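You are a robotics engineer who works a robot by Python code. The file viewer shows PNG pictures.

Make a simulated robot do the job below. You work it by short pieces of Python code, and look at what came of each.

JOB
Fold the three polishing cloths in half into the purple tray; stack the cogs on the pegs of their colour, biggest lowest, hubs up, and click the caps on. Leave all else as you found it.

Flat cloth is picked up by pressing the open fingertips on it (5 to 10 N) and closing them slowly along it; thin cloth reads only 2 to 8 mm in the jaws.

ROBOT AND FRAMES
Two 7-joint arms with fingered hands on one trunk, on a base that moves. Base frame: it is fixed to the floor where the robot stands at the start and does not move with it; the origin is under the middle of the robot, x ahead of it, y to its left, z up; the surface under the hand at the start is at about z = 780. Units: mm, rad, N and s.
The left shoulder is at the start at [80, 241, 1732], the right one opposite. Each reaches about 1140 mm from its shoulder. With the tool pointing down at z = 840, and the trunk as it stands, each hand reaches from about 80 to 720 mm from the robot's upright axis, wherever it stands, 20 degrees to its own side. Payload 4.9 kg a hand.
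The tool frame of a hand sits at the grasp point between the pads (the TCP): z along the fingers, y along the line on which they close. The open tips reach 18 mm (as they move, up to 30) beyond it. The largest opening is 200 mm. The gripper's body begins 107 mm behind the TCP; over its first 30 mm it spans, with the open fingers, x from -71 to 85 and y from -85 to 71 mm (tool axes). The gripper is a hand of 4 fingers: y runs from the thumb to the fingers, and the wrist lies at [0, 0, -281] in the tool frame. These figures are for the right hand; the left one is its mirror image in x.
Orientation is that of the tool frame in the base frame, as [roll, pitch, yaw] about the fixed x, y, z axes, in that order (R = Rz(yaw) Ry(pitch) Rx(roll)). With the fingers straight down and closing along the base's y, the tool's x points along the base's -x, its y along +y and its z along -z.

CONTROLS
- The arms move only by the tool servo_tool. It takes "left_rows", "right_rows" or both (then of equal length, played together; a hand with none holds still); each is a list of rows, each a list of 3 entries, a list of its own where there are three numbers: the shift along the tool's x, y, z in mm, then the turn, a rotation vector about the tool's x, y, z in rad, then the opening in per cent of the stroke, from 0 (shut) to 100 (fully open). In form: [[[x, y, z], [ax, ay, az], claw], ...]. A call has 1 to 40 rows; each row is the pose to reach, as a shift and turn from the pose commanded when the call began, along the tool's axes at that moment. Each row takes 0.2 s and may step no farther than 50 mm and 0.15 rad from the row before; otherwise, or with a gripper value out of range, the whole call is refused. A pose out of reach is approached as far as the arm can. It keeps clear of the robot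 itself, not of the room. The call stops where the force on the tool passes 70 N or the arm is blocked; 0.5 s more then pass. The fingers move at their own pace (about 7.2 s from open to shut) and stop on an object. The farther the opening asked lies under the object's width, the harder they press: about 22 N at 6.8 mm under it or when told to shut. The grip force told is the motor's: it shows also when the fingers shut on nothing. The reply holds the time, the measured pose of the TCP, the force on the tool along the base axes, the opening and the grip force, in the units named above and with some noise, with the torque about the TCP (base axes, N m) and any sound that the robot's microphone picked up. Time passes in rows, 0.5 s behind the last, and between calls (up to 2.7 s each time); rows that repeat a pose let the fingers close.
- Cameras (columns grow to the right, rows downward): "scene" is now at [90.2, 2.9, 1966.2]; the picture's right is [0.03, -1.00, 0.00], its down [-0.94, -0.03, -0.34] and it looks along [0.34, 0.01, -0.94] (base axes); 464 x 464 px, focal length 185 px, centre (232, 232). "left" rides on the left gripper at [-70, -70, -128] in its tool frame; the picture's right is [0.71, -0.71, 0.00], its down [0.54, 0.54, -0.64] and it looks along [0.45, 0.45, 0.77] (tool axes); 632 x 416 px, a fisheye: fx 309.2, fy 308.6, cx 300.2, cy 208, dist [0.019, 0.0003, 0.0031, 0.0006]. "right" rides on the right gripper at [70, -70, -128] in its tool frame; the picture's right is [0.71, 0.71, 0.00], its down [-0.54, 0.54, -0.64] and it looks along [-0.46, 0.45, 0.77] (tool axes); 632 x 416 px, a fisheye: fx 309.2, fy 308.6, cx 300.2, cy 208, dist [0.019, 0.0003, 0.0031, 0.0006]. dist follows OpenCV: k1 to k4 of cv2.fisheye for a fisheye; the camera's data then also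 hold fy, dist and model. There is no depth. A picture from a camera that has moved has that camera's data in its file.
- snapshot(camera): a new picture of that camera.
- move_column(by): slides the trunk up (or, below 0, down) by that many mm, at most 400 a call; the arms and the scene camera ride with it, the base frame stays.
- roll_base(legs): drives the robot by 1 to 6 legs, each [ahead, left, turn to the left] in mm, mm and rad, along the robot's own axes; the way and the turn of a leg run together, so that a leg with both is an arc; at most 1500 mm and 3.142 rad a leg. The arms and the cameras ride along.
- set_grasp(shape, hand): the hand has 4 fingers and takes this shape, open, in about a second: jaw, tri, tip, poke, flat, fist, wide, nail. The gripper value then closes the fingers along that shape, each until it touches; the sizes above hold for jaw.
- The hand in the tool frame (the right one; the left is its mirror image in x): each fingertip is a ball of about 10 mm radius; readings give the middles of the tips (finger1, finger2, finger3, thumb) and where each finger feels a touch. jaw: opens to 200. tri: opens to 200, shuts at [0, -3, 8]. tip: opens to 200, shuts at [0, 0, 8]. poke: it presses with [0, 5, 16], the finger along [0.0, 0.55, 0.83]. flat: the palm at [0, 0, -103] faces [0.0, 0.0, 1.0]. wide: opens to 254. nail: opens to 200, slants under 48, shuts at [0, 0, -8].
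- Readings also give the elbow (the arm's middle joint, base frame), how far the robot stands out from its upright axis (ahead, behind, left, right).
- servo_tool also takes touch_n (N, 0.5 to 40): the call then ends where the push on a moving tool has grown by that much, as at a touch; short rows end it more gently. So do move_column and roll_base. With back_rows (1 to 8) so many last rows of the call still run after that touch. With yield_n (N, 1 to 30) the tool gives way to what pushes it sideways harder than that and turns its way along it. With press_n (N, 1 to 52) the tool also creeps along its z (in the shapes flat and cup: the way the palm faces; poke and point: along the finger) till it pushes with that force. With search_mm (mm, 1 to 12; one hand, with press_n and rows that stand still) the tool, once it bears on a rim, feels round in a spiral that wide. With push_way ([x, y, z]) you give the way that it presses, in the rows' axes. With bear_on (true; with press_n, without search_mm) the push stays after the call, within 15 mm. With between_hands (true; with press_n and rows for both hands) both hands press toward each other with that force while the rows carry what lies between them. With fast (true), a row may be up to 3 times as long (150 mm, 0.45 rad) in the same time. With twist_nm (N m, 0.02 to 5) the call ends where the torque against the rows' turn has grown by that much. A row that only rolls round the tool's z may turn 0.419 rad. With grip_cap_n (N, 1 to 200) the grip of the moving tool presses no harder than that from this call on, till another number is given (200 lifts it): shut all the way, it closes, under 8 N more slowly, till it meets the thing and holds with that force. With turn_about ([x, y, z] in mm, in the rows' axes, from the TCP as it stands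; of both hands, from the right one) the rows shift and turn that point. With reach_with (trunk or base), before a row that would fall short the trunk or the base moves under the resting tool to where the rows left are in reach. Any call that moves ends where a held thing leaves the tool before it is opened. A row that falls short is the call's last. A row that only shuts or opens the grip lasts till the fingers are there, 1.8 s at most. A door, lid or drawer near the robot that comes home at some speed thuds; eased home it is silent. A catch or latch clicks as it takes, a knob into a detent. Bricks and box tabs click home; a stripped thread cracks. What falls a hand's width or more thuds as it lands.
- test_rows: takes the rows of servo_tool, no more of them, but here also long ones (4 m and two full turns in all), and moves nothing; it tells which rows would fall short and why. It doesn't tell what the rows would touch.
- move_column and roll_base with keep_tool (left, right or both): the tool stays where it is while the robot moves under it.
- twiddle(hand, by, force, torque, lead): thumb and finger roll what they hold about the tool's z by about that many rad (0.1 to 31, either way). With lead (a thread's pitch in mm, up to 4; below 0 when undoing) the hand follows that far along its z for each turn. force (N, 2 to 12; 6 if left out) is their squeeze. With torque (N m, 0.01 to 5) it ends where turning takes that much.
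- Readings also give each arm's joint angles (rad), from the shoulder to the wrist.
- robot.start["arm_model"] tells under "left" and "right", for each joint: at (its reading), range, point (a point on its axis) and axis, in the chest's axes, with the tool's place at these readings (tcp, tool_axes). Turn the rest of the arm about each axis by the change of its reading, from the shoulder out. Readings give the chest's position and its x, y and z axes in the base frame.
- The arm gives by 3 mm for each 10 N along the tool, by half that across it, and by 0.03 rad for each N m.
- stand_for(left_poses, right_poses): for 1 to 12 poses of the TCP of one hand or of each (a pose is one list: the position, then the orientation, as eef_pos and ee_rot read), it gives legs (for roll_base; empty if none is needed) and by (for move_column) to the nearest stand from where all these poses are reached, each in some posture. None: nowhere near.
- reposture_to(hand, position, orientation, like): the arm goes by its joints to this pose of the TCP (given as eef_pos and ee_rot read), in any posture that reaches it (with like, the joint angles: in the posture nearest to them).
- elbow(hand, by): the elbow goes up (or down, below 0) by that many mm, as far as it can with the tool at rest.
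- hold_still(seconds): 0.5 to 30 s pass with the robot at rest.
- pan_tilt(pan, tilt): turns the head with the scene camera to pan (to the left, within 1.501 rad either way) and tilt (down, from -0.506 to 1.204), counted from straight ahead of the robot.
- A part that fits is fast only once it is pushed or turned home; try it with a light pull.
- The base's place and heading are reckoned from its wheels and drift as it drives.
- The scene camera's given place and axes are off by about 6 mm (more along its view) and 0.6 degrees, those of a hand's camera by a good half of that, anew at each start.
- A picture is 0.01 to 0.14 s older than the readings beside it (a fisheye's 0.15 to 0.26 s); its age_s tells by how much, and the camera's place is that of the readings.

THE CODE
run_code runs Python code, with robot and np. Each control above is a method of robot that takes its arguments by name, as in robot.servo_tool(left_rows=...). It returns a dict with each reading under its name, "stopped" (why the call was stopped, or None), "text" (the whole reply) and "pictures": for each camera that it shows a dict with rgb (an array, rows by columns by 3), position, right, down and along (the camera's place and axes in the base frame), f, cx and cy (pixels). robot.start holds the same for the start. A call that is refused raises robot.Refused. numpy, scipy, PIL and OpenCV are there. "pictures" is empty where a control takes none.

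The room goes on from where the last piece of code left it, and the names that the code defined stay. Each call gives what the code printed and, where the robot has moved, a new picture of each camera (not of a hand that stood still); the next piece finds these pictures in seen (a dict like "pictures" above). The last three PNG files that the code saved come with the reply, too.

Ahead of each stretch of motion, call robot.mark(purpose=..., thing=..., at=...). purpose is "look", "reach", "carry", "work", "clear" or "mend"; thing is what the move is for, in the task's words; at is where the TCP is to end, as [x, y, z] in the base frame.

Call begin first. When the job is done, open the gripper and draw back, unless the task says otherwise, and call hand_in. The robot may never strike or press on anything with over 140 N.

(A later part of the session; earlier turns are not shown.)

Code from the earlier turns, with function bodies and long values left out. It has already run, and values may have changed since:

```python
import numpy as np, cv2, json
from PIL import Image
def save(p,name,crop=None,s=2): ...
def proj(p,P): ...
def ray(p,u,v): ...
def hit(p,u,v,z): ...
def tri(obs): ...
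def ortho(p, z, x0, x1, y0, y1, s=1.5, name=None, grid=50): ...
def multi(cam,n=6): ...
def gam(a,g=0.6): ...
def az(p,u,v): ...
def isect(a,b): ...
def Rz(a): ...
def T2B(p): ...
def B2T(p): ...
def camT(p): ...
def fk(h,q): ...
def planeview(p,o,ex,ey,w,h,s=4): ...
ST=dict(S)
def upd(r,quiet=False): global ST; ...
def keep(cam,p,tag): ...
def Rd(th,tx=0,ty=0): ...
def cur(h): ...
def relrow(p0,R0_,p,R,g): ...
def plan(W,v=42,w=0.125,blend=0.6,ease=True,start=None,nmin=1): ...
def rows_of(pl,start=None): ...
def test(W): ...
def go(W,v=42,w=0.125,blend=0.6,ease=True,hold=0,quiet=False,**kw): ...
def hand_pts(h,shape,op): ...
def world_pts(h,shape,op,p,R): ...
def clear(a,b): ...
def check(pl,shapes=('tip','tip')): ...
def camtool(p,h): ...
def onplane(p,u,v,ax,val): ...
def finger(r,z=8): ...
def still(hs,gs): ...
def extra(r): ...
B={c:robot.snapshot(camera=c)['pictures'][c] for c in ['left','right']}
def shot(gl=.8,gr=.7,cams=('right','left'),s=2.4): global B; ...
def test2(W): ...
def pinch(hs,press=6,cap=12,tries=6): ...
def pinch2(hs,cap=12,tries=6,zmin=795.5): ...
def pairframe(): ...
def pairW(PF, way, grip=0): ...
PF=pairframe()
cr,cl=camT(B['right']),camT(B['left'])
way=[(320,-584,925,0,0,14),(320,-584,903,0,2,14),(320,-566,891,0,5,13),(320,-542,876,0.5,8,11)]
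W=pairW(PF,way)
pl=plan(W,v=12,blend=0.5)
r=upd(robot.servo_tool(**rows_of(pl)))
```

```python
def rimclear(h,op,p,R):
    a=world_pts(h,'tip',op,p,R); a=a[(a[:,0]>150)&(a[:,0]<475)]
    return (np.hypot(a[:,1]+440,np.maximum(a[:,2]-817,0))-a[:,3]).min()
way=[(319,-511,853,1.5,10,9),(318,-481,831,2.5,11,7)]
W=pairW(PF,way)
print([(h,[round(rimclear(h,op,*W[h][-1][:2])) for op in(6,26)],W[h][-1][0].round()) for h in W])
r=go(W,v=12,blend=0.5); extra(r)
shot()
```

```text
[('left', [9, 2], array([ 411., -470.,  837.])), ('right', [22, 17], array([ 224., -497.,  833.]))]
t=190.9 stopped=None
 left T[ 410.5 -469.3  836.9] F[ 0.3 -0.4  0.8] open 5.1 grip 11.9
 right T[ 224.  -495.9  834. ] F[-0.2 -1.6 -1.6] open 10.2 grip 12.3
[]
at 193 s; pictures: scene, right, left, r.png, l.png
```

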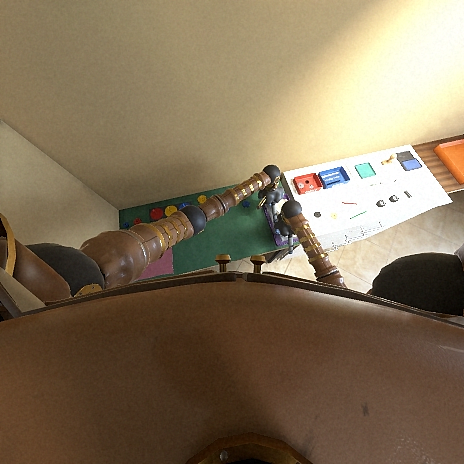

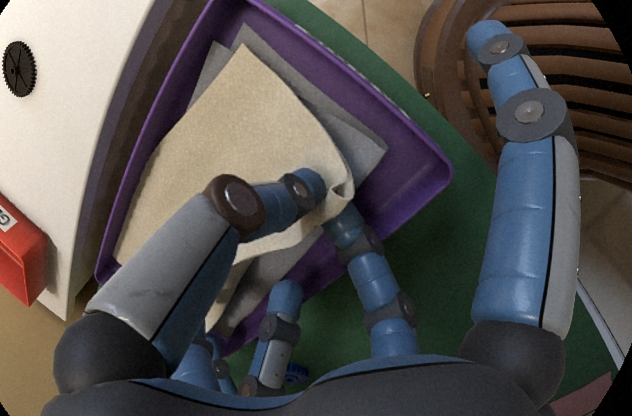

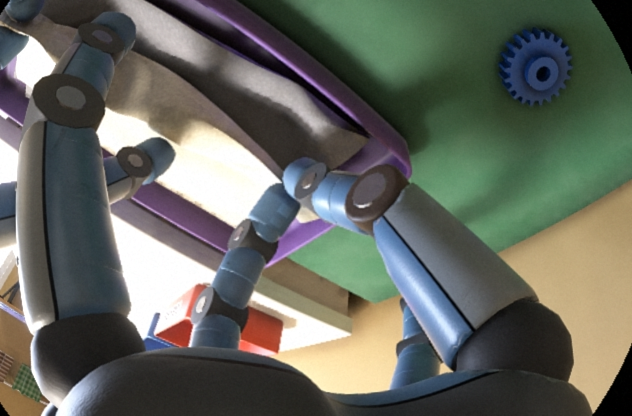

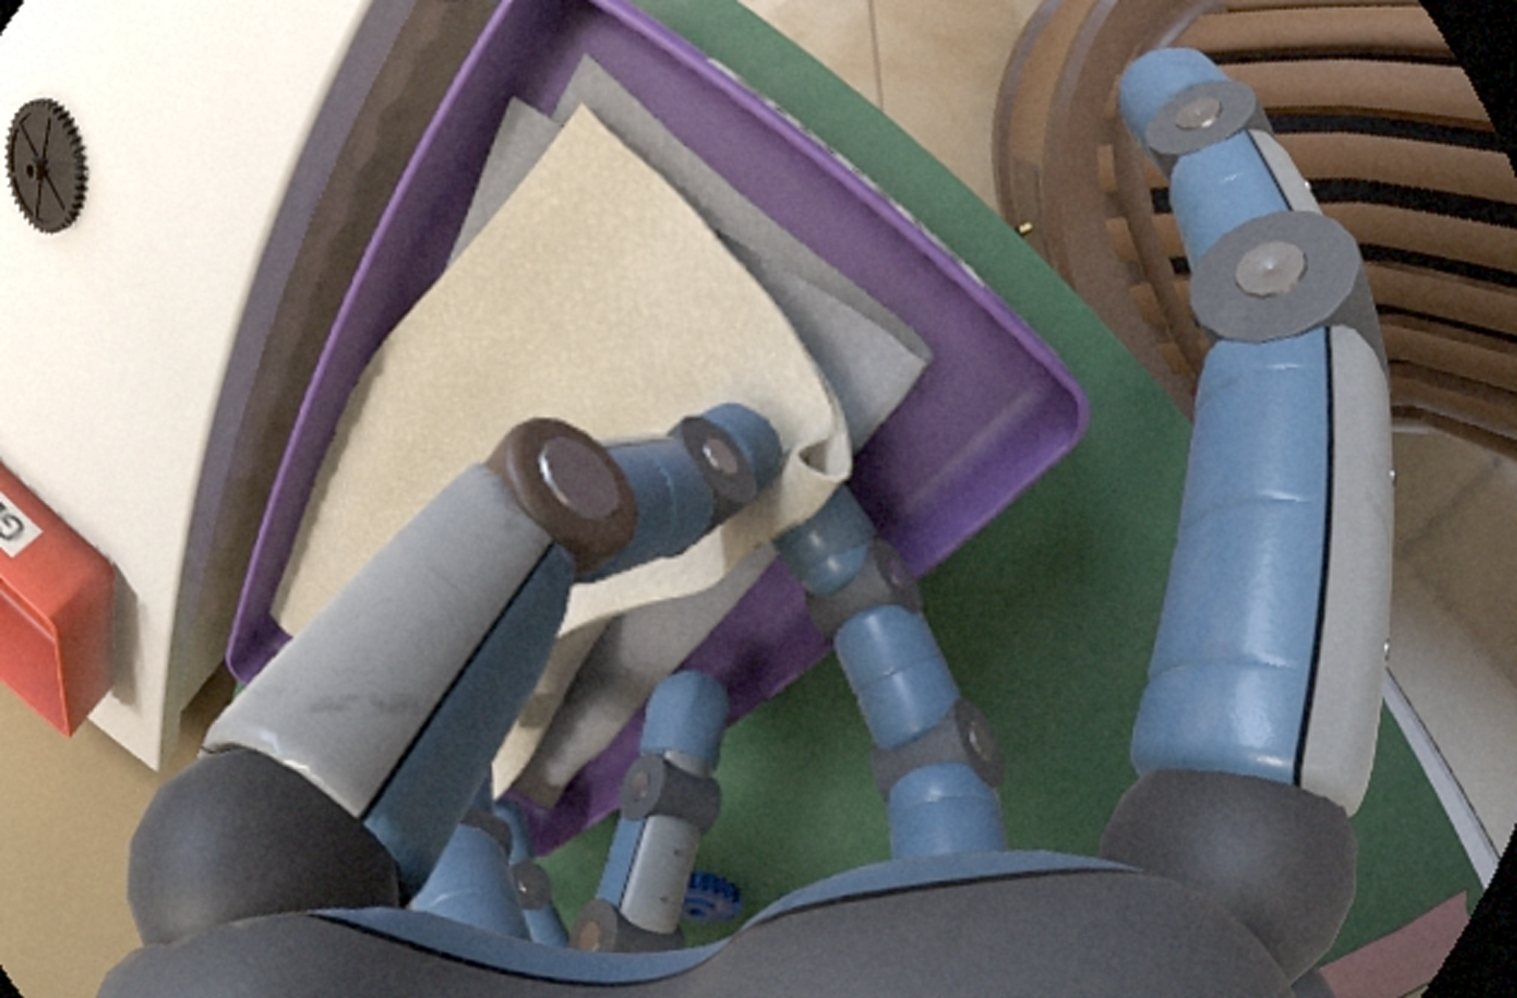

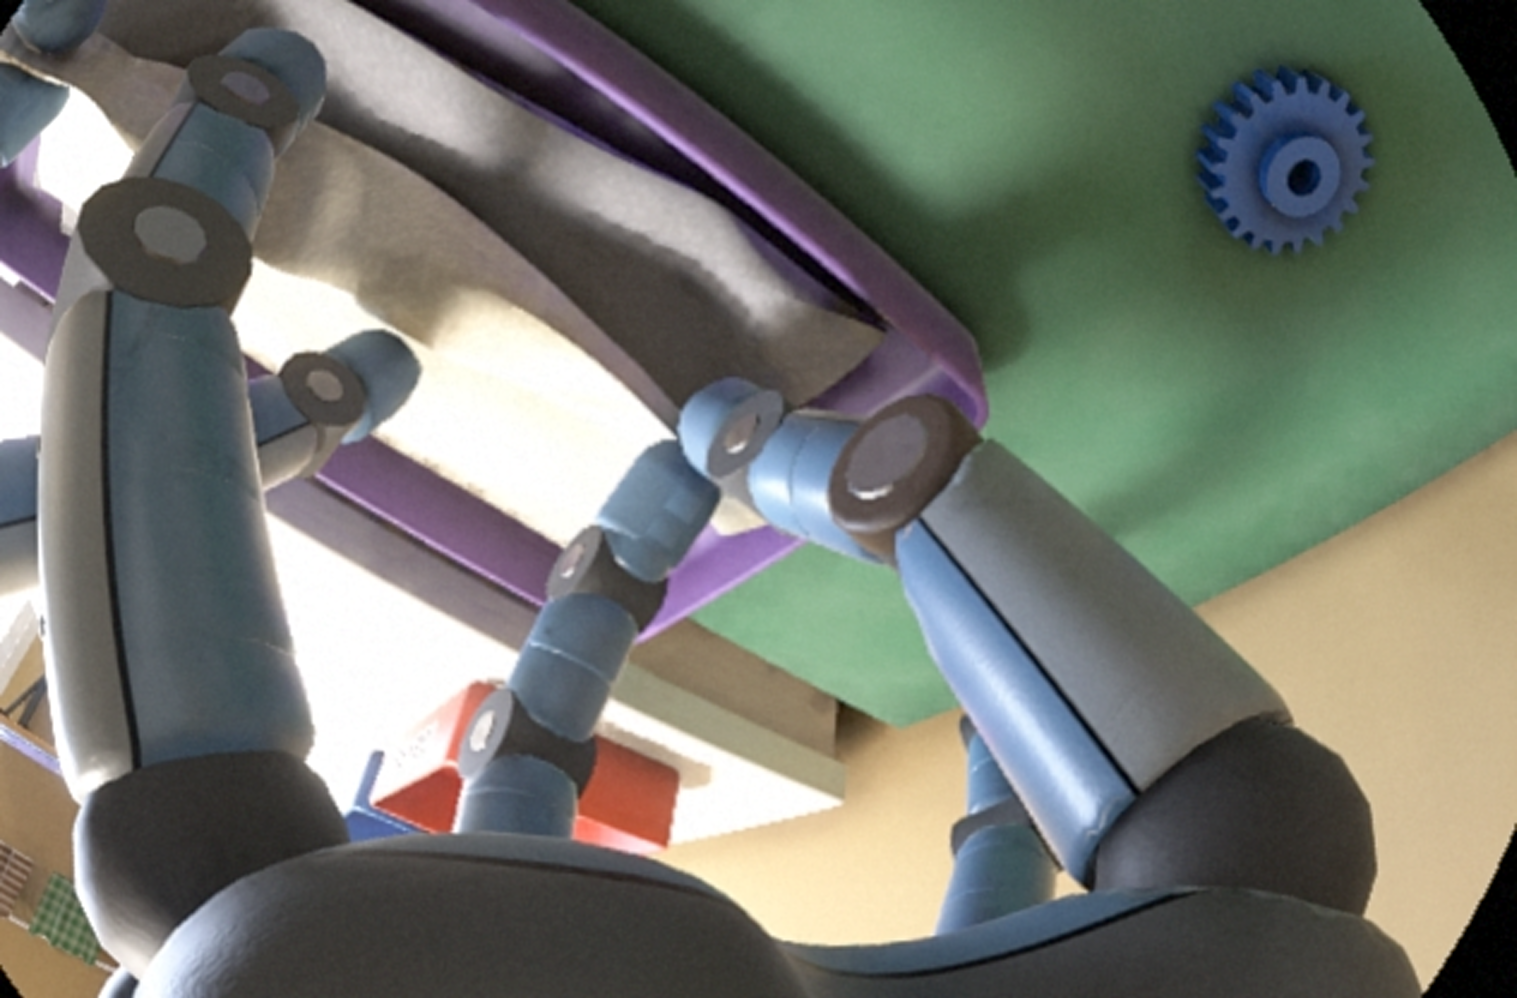

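```python
robot.mark(purpose='clear',thing='beige polishing cloth',at=T2B([410,-435,910]).tolist())
pl={}
for h in('left','right'):
    p,R=cur(h); k=1 if h=='right' else 1.0
    ds=([0,0,0],[0,0,1],[0,1,3],[0,4,7],[0,8,13],[0,14,22],[0,21,34],[0,28,49],[0,33,63],[0,35,73])
    pl[h]=[(p+np.array(d)+([0,0,min(i,3)] if h=='left' else 0),R,14) for i,d in enumerate(ds)]
r=upd(robot.servo_tool(**rows_of(pl))); extra(r)
shot(gl=1.2)
cr,cl=camT(B['right']),camT(B['left'])
a=ortho(cr,798,130,500,-640,-400,3); b=ortho(cl,798,130,500,-640,-400,3)
Image.fromarray(np.hstack([a,b])).save('o.png')
```

```text
t=195.7 stopped=None
 left T[ 409.9 -434.1  913.2] F[ 0.2 -0.4  0.9] open 27.2 grip 0.1
 right T[ 224.5 -460.8  907.4] F[-0.1 -0.6 -2.6] open 29.9 grip 0.0
[]
at 196 s; pictures: scene, right, left, r.png, l.png, o.png
```

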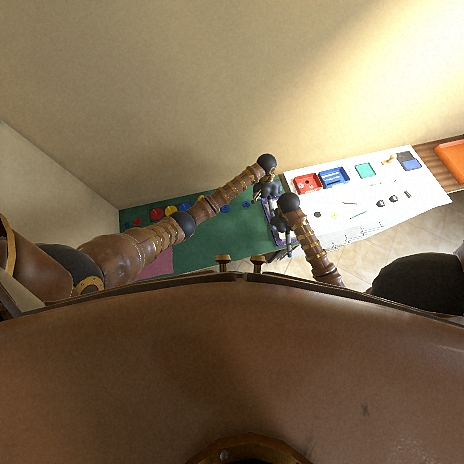

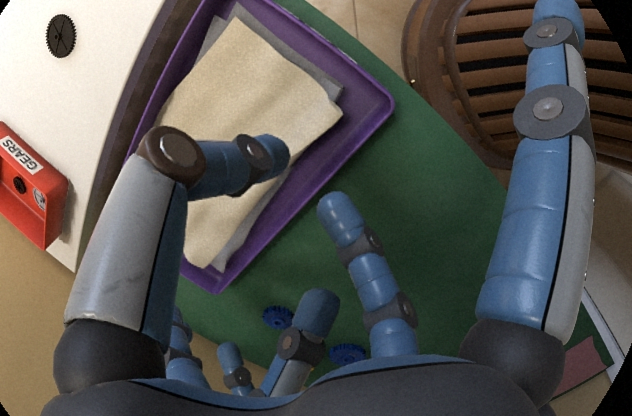

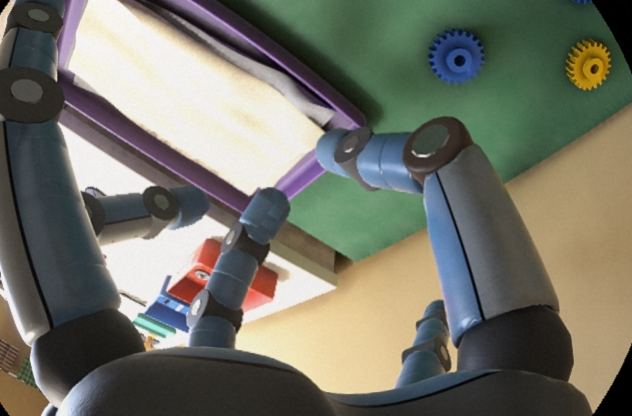

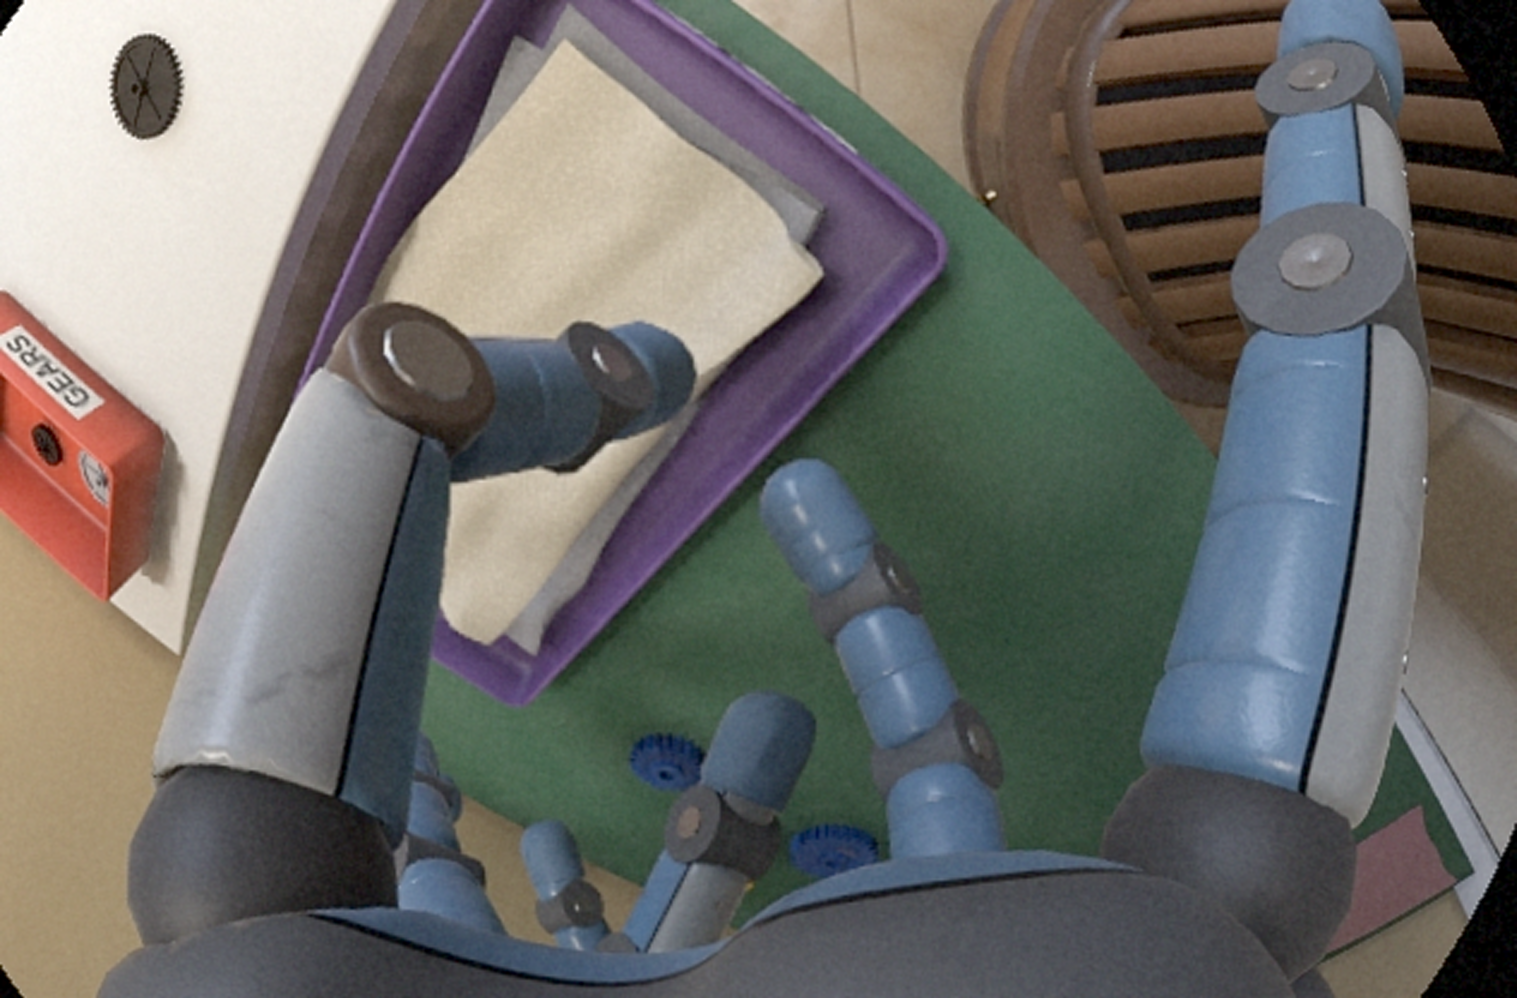

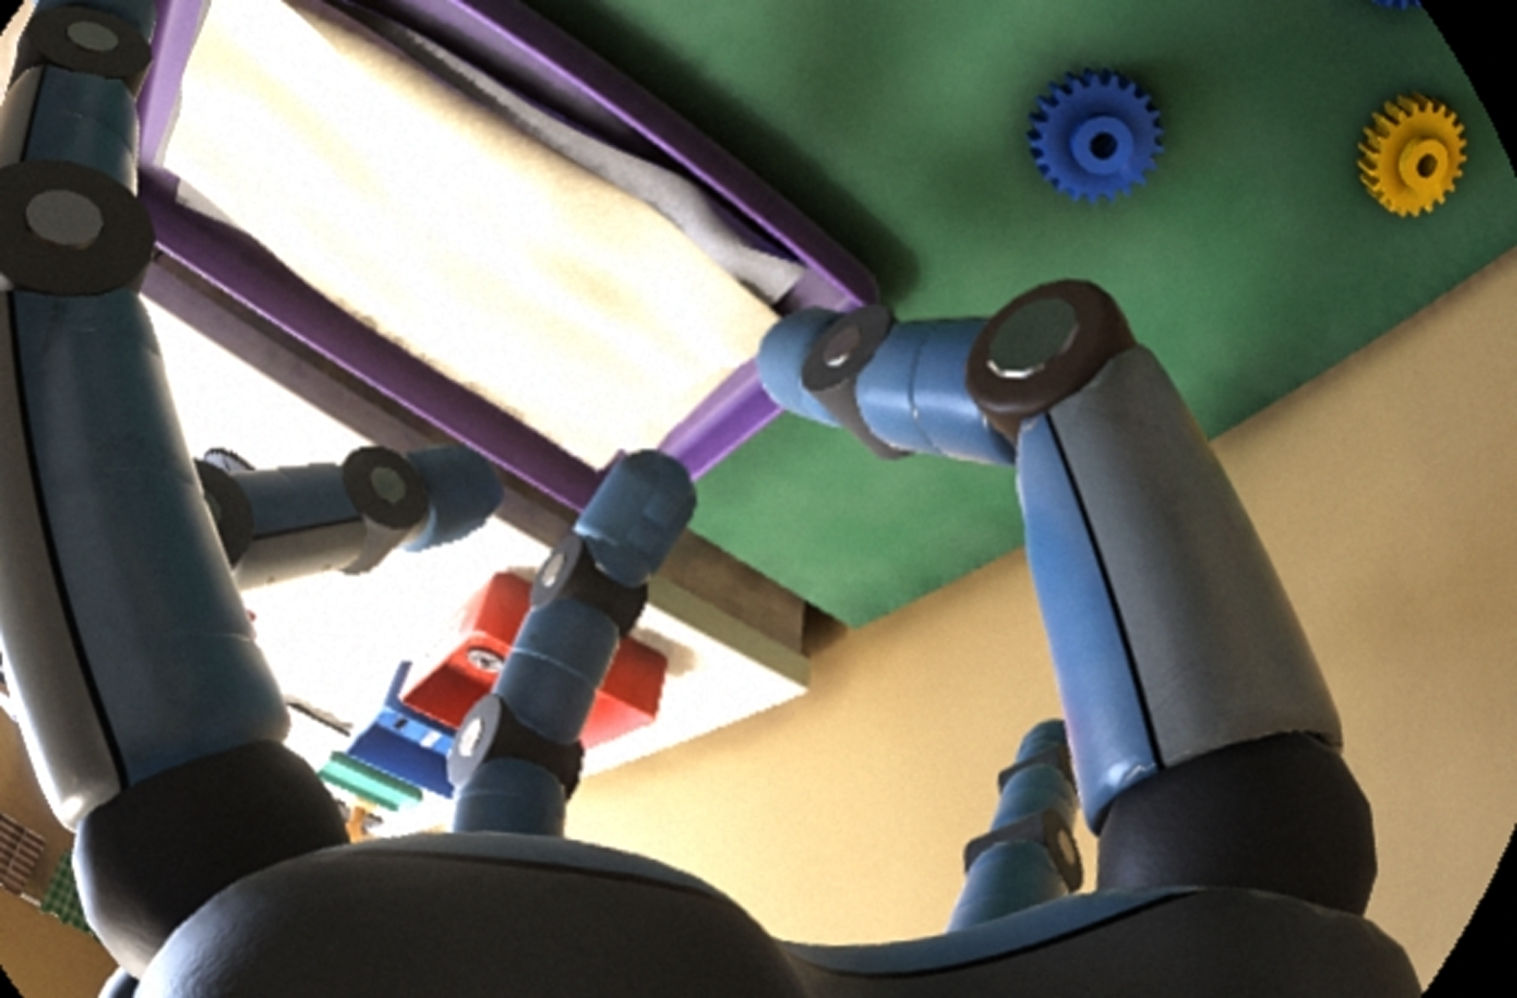

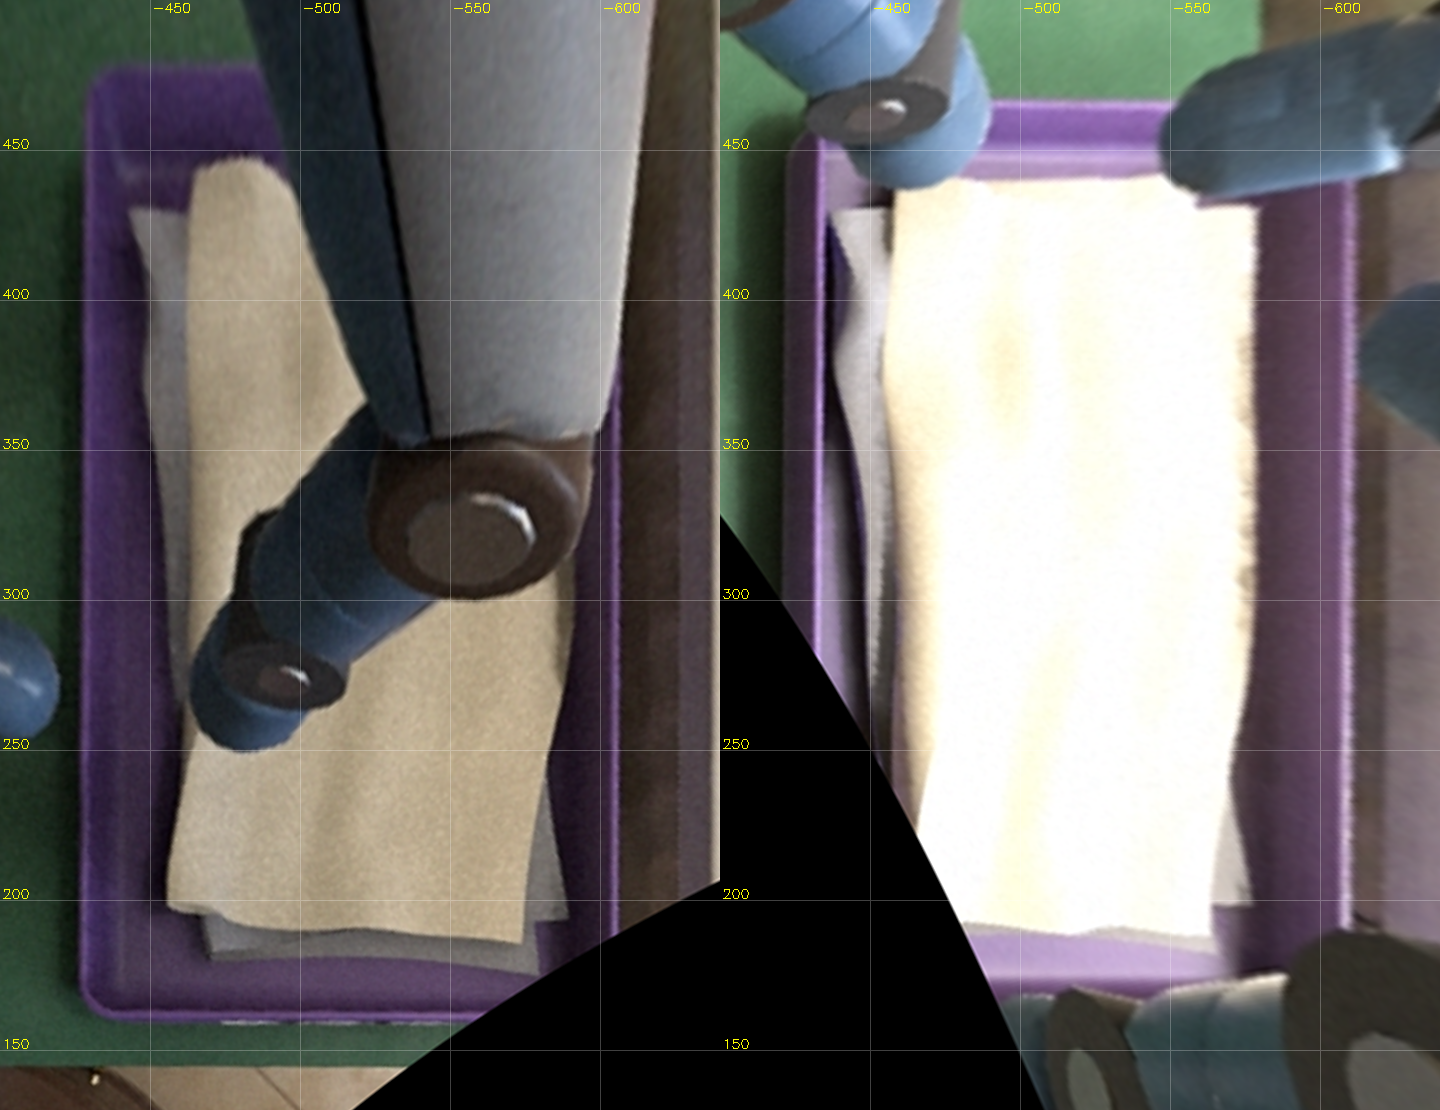

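```python
W={'left':[([405,-330,915],Rd(-184,-6),17),([375,-150,915],Rd(-145),17),([330,-10,905],Rd(-99),17)],
   'right':[([222,-445,915],Rd(-10,6),17),([240,-400,915],Rd(25),17),([270,-330,905],Rd(70),17)]}
pl=plan(W,v=36,blend=0.8); o=check(pl); print(o[:,0].round())
r=robot.test_rows(**rows_of(pl)); print(r['text'].split('\n')[0])
if 'every row' in r['text'] and o[:,0].min()>8:
    robot.mark(purpose='reach',thing='pink polishing cloth',at=T2B([388,262,800]).tolist())
    r=upd(robot.servo_tool(**rows_of(pl)))
    r=upd(robot.roll_base(legs=[[0,0,0.57]])); print(r['robot x, y, heading'], r['left_joint angles'], r['right_joint angles'])
    C={c:multi(c,4) for c in ['scene','left','right']}
    for c in('left','right'): keep(c,C[c],'pink0')
    a=ortho(camT(C['left']),782,130,640,100,440,2.2); b=ortho(camT(C['scene']),782,130,640,100,440,2.2)
    Image.fromarray(gam(np.hstack([a,b]),.75)).save('o.png')
    ortho(camT(C['scene']),795,130,640,-640,100,2,'s.png');
```

```text
rows 17 min hands/far wall/left wall/table [ 10.  64. 275. 103.] [ 0  0 16  0]
[ 10.  13.  27.  41.  48.  56.  65.  76.  87.  96. 102.  87.  70.  52.
  35.  25.  22.]
every row is in reach
t=199.6 stopped=None
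 left T[331.1  -9.3 905.8] F[-0.3  0.4  1.8] open 33.0 grip 0.0
 right T[ 270.1 -330.3  904.3] F[ 0.1 -0.7 -1.4] open 34.3 grip 0.0
t=201.7 stopped=None
 left T[208.8 221.6 906. ] F[ 0.1 -0.6  0.8] open 33.0 grip 0.1
 right T[332.5 -80.6 904.3] F[ 0.5 -0.4 -1.1] open 34.3 grip 0.1
[-84.9, -129.7, 0.579] [0.663, -0.349, -0.567, 2.135, -0.195, -1.824, -0.052] [-1.59, -0.33, 0.99, 2.018, 0.283, -1.827, -2.379]
at 202 s; pictures: scene, right, left, o.png, s.png
```

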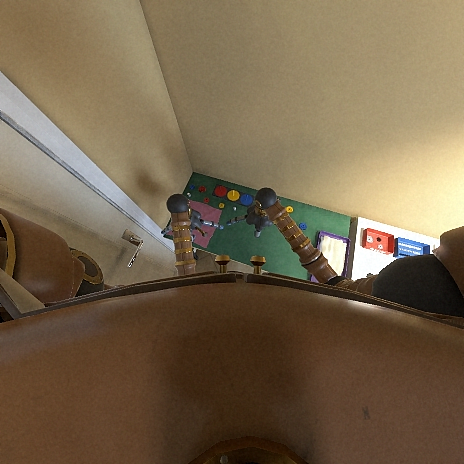

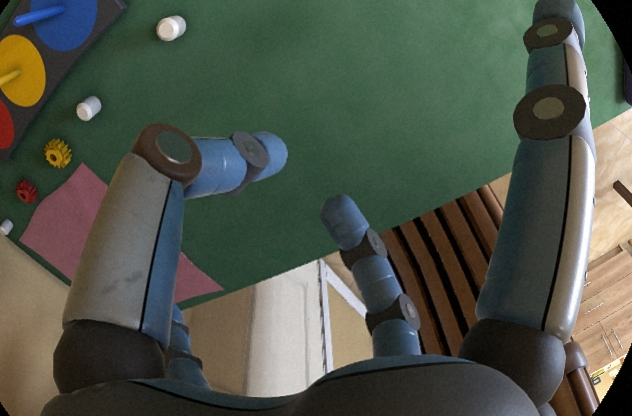

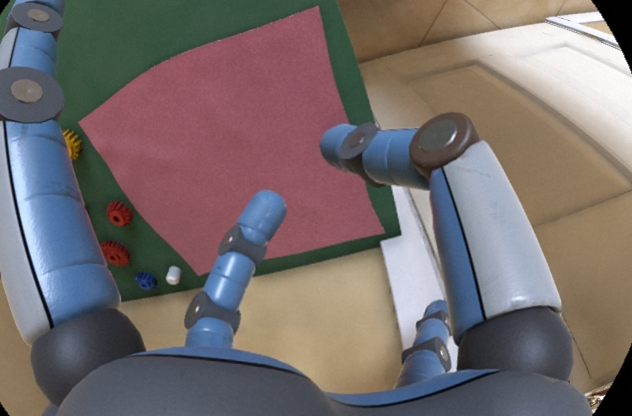

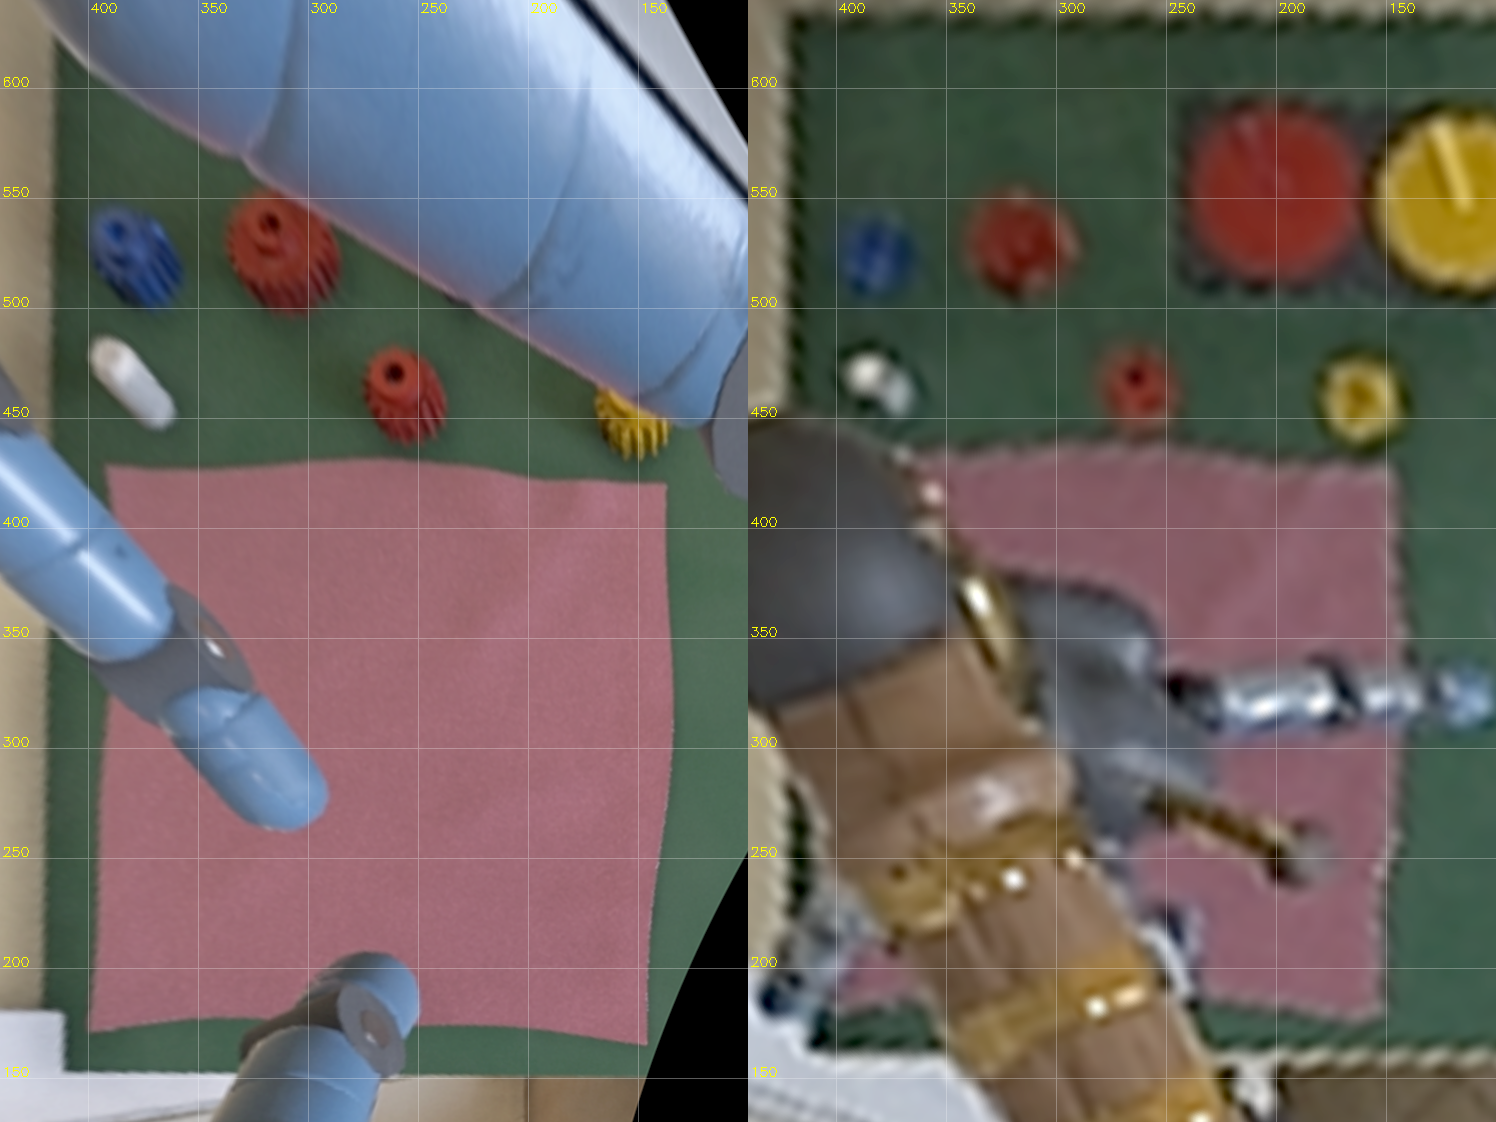

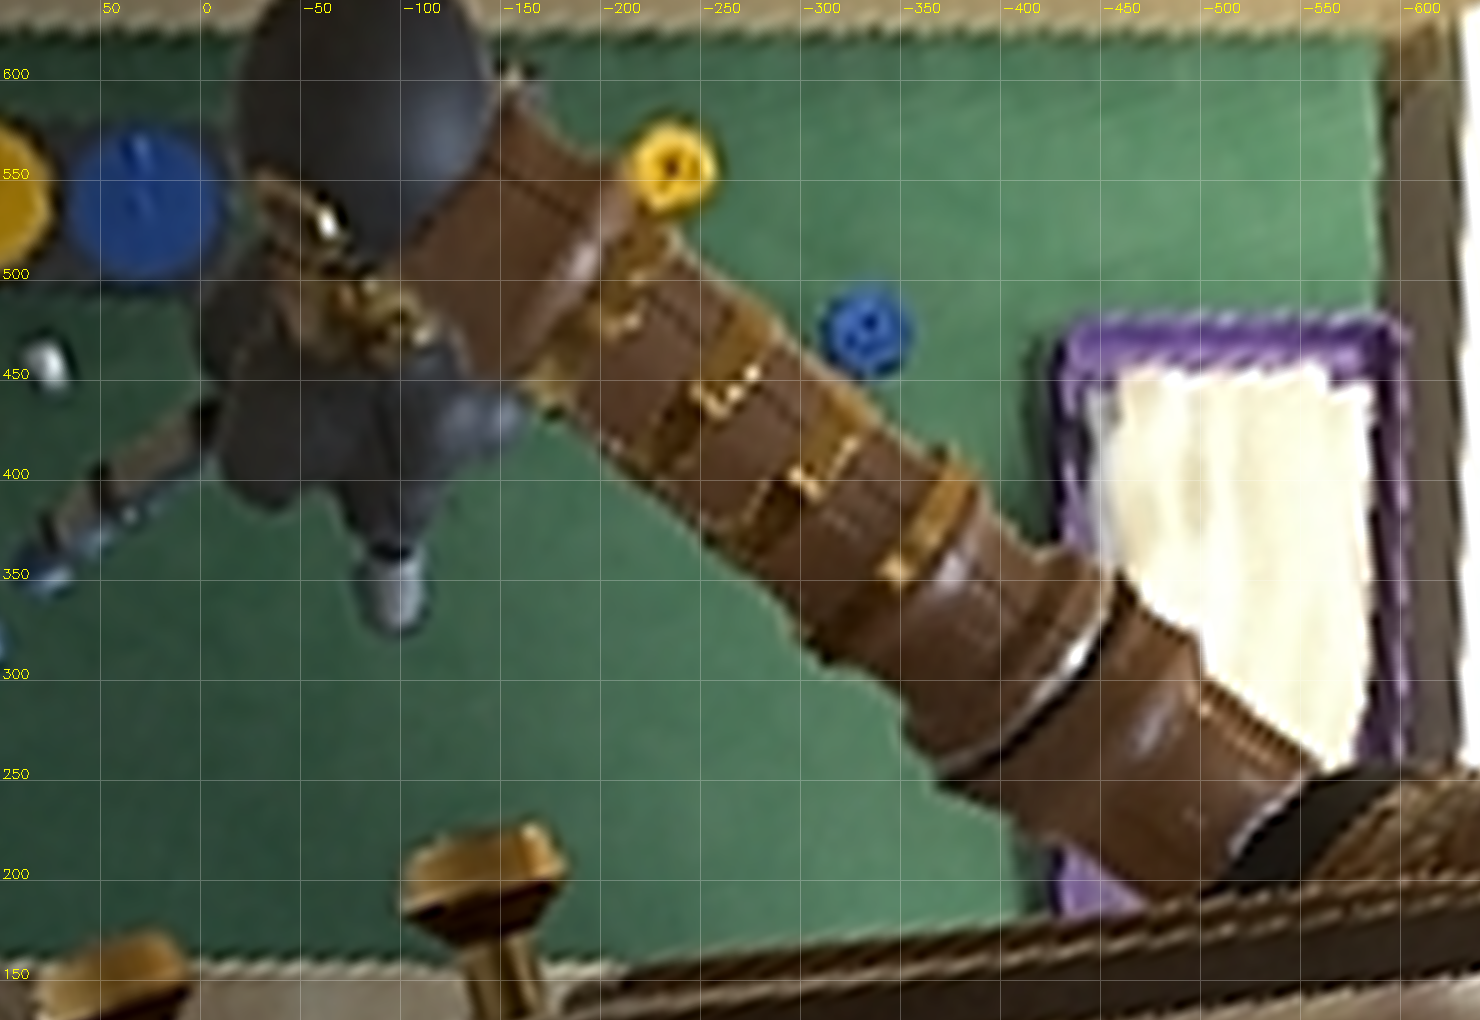

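```python
W={'left':[([200,255,900],Rd(-25),17),([201,271,885],Rd(12),17),([202,271.5,860],Rd(12),17),([202,271.5,812],Rd(12),17)],
   'right':[([375,-10,905],Rd(55),17),([388,120,895],Rd(8),17),([389,258,872],Rd(5),17),([390,262,812],Rd(5),17)]}
pl=plan(W,v=32,blend=0.6); o=check(pl); print(o[:,0].round())
PEG={'red':np.array([541,192.]),'yellow':np.array([539,108.]),'blue':np.array([537,24.])}
def pegclear(pl,shape='tip',op=34):
    m=1e9
    for h in pl:
        for p,R,g in pl[h]:
            a=world_pts(h,shape,op,p,R)
            for q in PEG.values():
                m=min(m,(np.sqrt((a[:,0]-q[0])**2+(a[:,1]-q[1])**2+np.maximum(a[:,2]-852,0)**2)-a[:,3]-4).min())
    return m
print('pegs',pegclear(pl))
r=robot.test_rows(**rows_of(pl)); print(r['text'].split('\n')[:2])
```

```text
rows 21 min hands/far wall/left wall/table [ 5. 84. 55. 11.] [16 20  0 20]
[ 28.  38.  52.  68.  86. 106. 126. 120. 105.  92.  83.  76.  72.  62.
  45.  21.   5.  11.  14.  12.  12.]
pegs 32.63375477384258
['every row is in reach', 'left fingertips at the last pose, as now bent (base frame): [[246.0, 386.0, 825.0], [106.0, 340.0, 803.0], [-11.0, 248.0, 824.0], [131.0, 293.0, 803.0]]']
at 202 s; pictures: scene
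```

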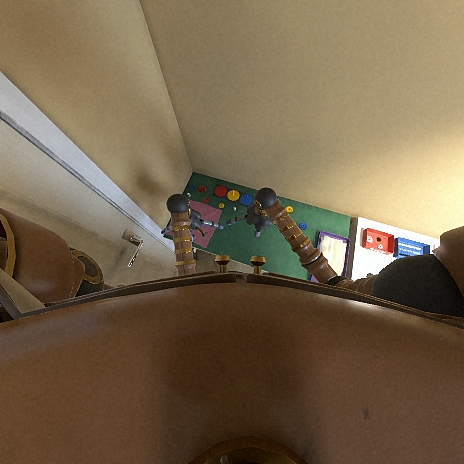

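```python
def closest(a,b):
    d=np.linalg.norm(a[:,None,:3]-b[None,:,:3],axis=2)-a[:,None,3]-b[None,:,3]; i,j=np.unravel_index(d.argmin(),d.shape); return d.min().round(),a[i].round(),b[j].round()
print(closest(world_pts('left','tip',34,[202,271.5,812],Rd(12)),world_pts('right','tip',34,[390,262,812],Rd(5))))
W={'left':[([198,255,895],Rd(-25),17),([196,271,880],Rd(13),17),([198,271.5,862],Rd(13),17),([202,271.5,812],Rd(13),17)],
   'right':[([380,-10,905],Rd(55),17),([408,120,888],Rd(8),17),([404,256,866],Rd(5),17),([391,262,812],Rd(5),17)]}
pl=plan(W,v=32,blend=0.6); o=check(pl); print(o[:,0].round(),'pegs',pegclear(pl))
r=robot.test_rows(**rows_of(pl)); print(r['text'].split('\n')[0])
if 'every row' in r['text'] and o[:,0].min()>9:
    r=upd(robot.servo_tool(**rows_of(pl)))
    C={c:multi(c,4) for c in ['left','right']}
    for c in('left','right'): keep(c,C[c],'pink1')
    a=ortho(camT(C['left']),782,130,640,100,440,2.2); b=ortho(camT(C['right']),782,130,640,100,440,2.2)
    Image.fromarray(gam(np.hstack([a,b]),.75)).save('o.png')
```

```text
(np.float64(12.0), array([288., 290., 893.,  13.]), array([295., 254., 886.,  13.]))
rows 21 min hands/far wall/left wall/table [13. 67. 55. 11.] [20 14  0 20]
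[ 28.  39.  54.  70.  89. 110. 131. 125. 113. 103.  97.  93.  92.  82.
  64.  40.  25.  25.  21.  15.  13.] pegs 26.133127159124797
every row is in reach
t=206.9 stopped=None
 left T[202.2 271.4 811.7] F[ 0.6 -0.3  1.2] open 33.0 grip 0.0
 right T[392.1 261.8 811.4] F[-0.2  0.7 -0.4] open 34.3 grip 0.0
at 207 s; pictures: scene, right, left, o.png
```

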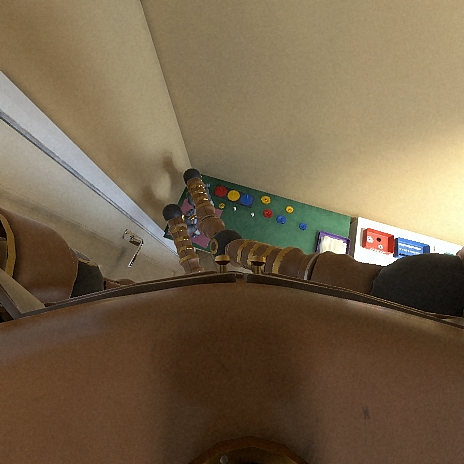

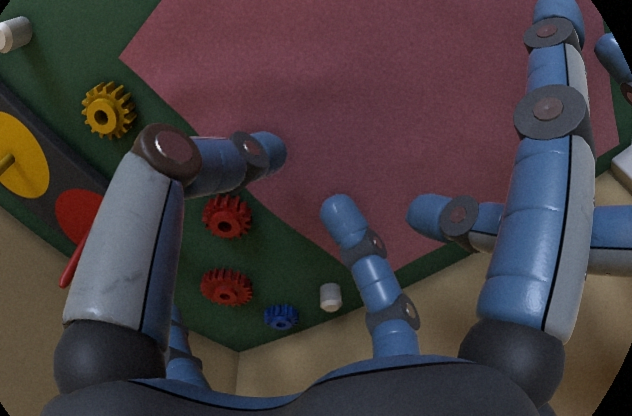

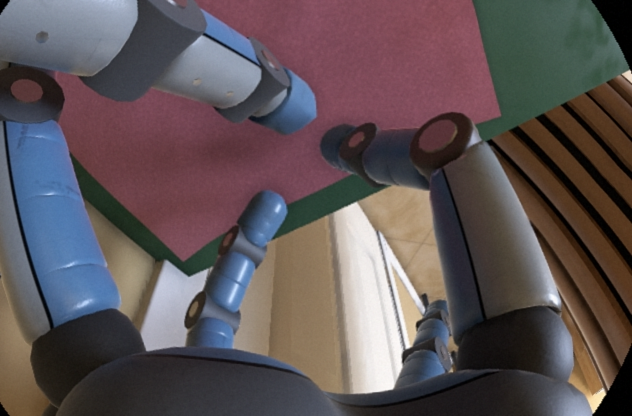

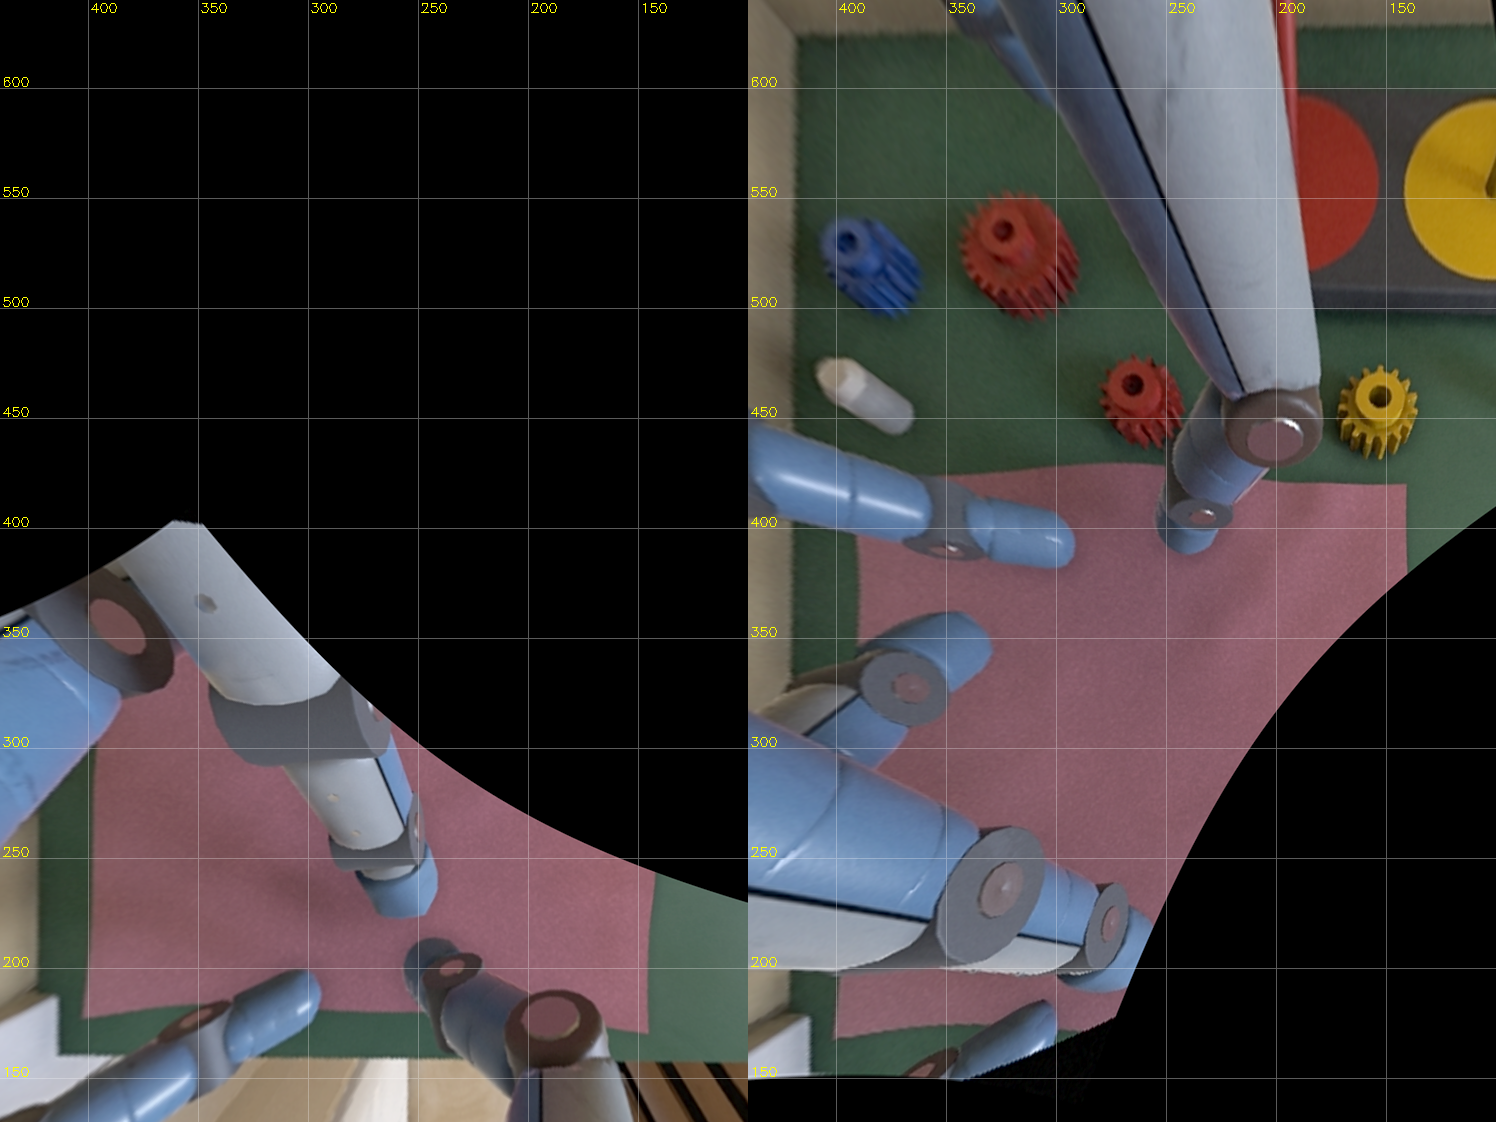

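```python
print(cur('left'),cur('right'))
```

```text
(array([202.16343581, 271.40841037, 811.7       ]), array([[-9.75548648e-01, -2.19782194e-01,  7.89604685e-04],
       [-2.19783612e-01,  9.75542352e-01, -3.50480081e-03],
       [ 1.08420217e-19, -3.59264586e-03, -9.99993546e-01]])) (array([392.1280009 , 261.81132693, 811.4       ]), array([[-9.95899291e-01, -9.04687808e-02, -3.68521351e-05],
       [-9.04687883e-02,  9.95899209e-01,  4.05675990e-04],
       [ 1.35525272e-20,  4.07346399e-04, -9.99999917e-01]]))
at 207 s; pictures: none, as the robot has not moved
```

```python
shot()
S=robot.snapshot(camera='scene')['pictures']['scene']
ortho(camT(S),782,50,700,-650,500,s=1.0,name='s.png')
print({k:ST[k] for k in ST if k not in('text','pictures')})
```

```text
{'stopped': None, 'time_s': 206.9, 'left_eef_pos': [117.7, 317.3, 811.7], 'left_ee_rot': [-3.138, 0.0, -2.635], 'left_ft_force': [0.7, -0.1, 1.2], 'left_ft_torque': [0.0, 0.17, 0.02], 'left_opening': 33.0, 'left_gripper_force': 0.0, 'left_shape': 'tip', 'left_fingertips': [[-145.2, 0.0, -12.7], [0.7, 25.7, 7.7], [145.7, 0.2, -13.0], [0.5, -27.1, 8.2]], 'left_joint angles': [1.066, -0.403, -0.681, 1.904, -0.248, -1.581, 1.073], 'left_elbow': [-115.0, -28.0, 1129.0], 'right_eef_pos': [302.7, 361.5, 811.4], 'right_ee_rot': [-3.142, 0.0, -2.766], 'right_ft_force': [-0.4, 0.6, -0.4], 'right_ft_torque': [-0.17, -0.02, -0.03], 'right_opening': 34.3, 'right_gripper_force': 0.0, 'right_shape': 'tip', 'right_fingertips': [[143.5, -0.1, -12.0], [-0.4, 27.1, 8.0], [-146.1, -0.2, -13.4], [0.2, -26.3, 7.9]], 'right_joint angles': [-1.147, 0.71, 1.049, 0.866, -0.623, -1.321, -0.972], 'right_elbow': [100.0, 21.0, 1227.0], 'trunk travel left (down, up)': [-570.0, 270.0], 'robot x, y, heading': [-84.9, -129.7, 0.579], 'stands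 out': [750.0, 300.0, 350.0, 350.0], 'chest position': [-84.8, -125.7, 1552.6], 'chest axes': [[0.8391, 0.544, -0.0027], [-0.544, 0.8391, -0.0013], [0.0015, 0.0026, 1.0]], 'head pan, tilt': [0.031, 1.22], 'arm_model': {'left': {'at': [0.30421, -0.34331, 0.0096, 1.88565, 0.00332, -1.54113, 1.25681], 'range': [[-1.8675, 1.8675], [-1.15192, 2.16421], [-2.56563, 2.56563], [0.03491, 2.56563], [-2.86234, 2.86234], [-2.00713, 2.00713], [-3.00197, 3.00197]], 'point': [[76.4, 239.8, 110.7], [76.7, 239.9, 0.4], [33.8, 226.4, -126.0], [-29.0, 207.1, -434.8], [95.5, 247.6, -479.7], [362.5, 334.1, -487.1], [362.7, 334.2, -557.1]], 'axis': [[-0.0019, -0.0006, 1.0], [0.2996, -0.9541, 0.0], [0.3193, 0.1002, 0.9423], [0.3082, -0.9513, -0.0032], [-0.951, -0.3081, 0.0263], [0.3082, -0.9513, 0.0001], [-0.0032, -0.0009, 1.0]], 'slides': [False, False, False, False, False, False, False], 'tcp': [363.3, 334.4, -767.8], 'tool_axes': [[-1.0, 0.0007, -0.0032], [0.0007, 1.0, 0.001], [0.0032, 0.0009, -1.0]]}, 'right': {'at': [-0.40003, 0.01972, -0.07575, 1.67953, 0.00105, -1.6989, -1.09746], 'range': [[-1.8675, 1.8675], [-1.15192, 2.16421], [-2.56563, 2.56563], [0.03491, 2.56563], [-2.86234, 2.86234], [-2.00713, 2.00713], [-3.00197, 3.00197]], 'point': [[76.4, -242.1, 110.5], [76.7, -242.0, 0.1], [79.4, -240.9, -134.0], [122.4, -219.3, -446.1], [243.7, -156.9, -469.9], [491.0, -29.3, -433.4], [491.2, -29.3, -503.4]], 'axis': [[0.0019, 0.0006, -1.0], [0.3895, -0.921, 0.0002], [0.0201, 0.0083, -0.9998], [0.4581, -0.8889, 0.0018], [0.8812, 0.4544, 0.1301], [0.4582, -0.8888, 0.0007], [0.0024, 0.0004, -1.0]], 'slides': [False, False, False, False, False, False, False], 'tcp': [491.7, -29.2, -714.1], 'tool_axes': [[-1.0, -0.0026, -0.0024], [-0.0026, 1.0, 0.0004], [0.0024, 0.0004, -1.0]]}}, "left joints allow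 a turn about the tool's z of": [4.538, -1.396], "right joints allow a turn about the tool's z of": [4.189, -2.269], 'left_mean force': [-8.4, -1.3, 18.14], 'right_mean force': [-0.73, 0.25, 0.17], 'left_touch': [None, None, None, [0.8, -3.4, 18.2]], 'stopped in row 11 (left hand)': 'the held thing left the tool; the commanded pose is now the measured one', 'stopped in row 2 (left hand)': 'the held thing left the tool; the commanded pose is now the measured one', 'stopped in row 3 (left hand)': 'the held thing left the tool; the commanded pose is now the measured one', 'stopped in row 1 (left hand)': 'the held thing left the tool; the commanded pose is now the measured one', 'stopped in row 5 (left hand)': 'the held thing left the tool; the commanded pose is now the measured one', 'stopped in row 6 (left hand)': 'the held thing left the tool; the commanded pose is now the measured one'}
at 207 s; pictures: r.png, l.png, s.png
```

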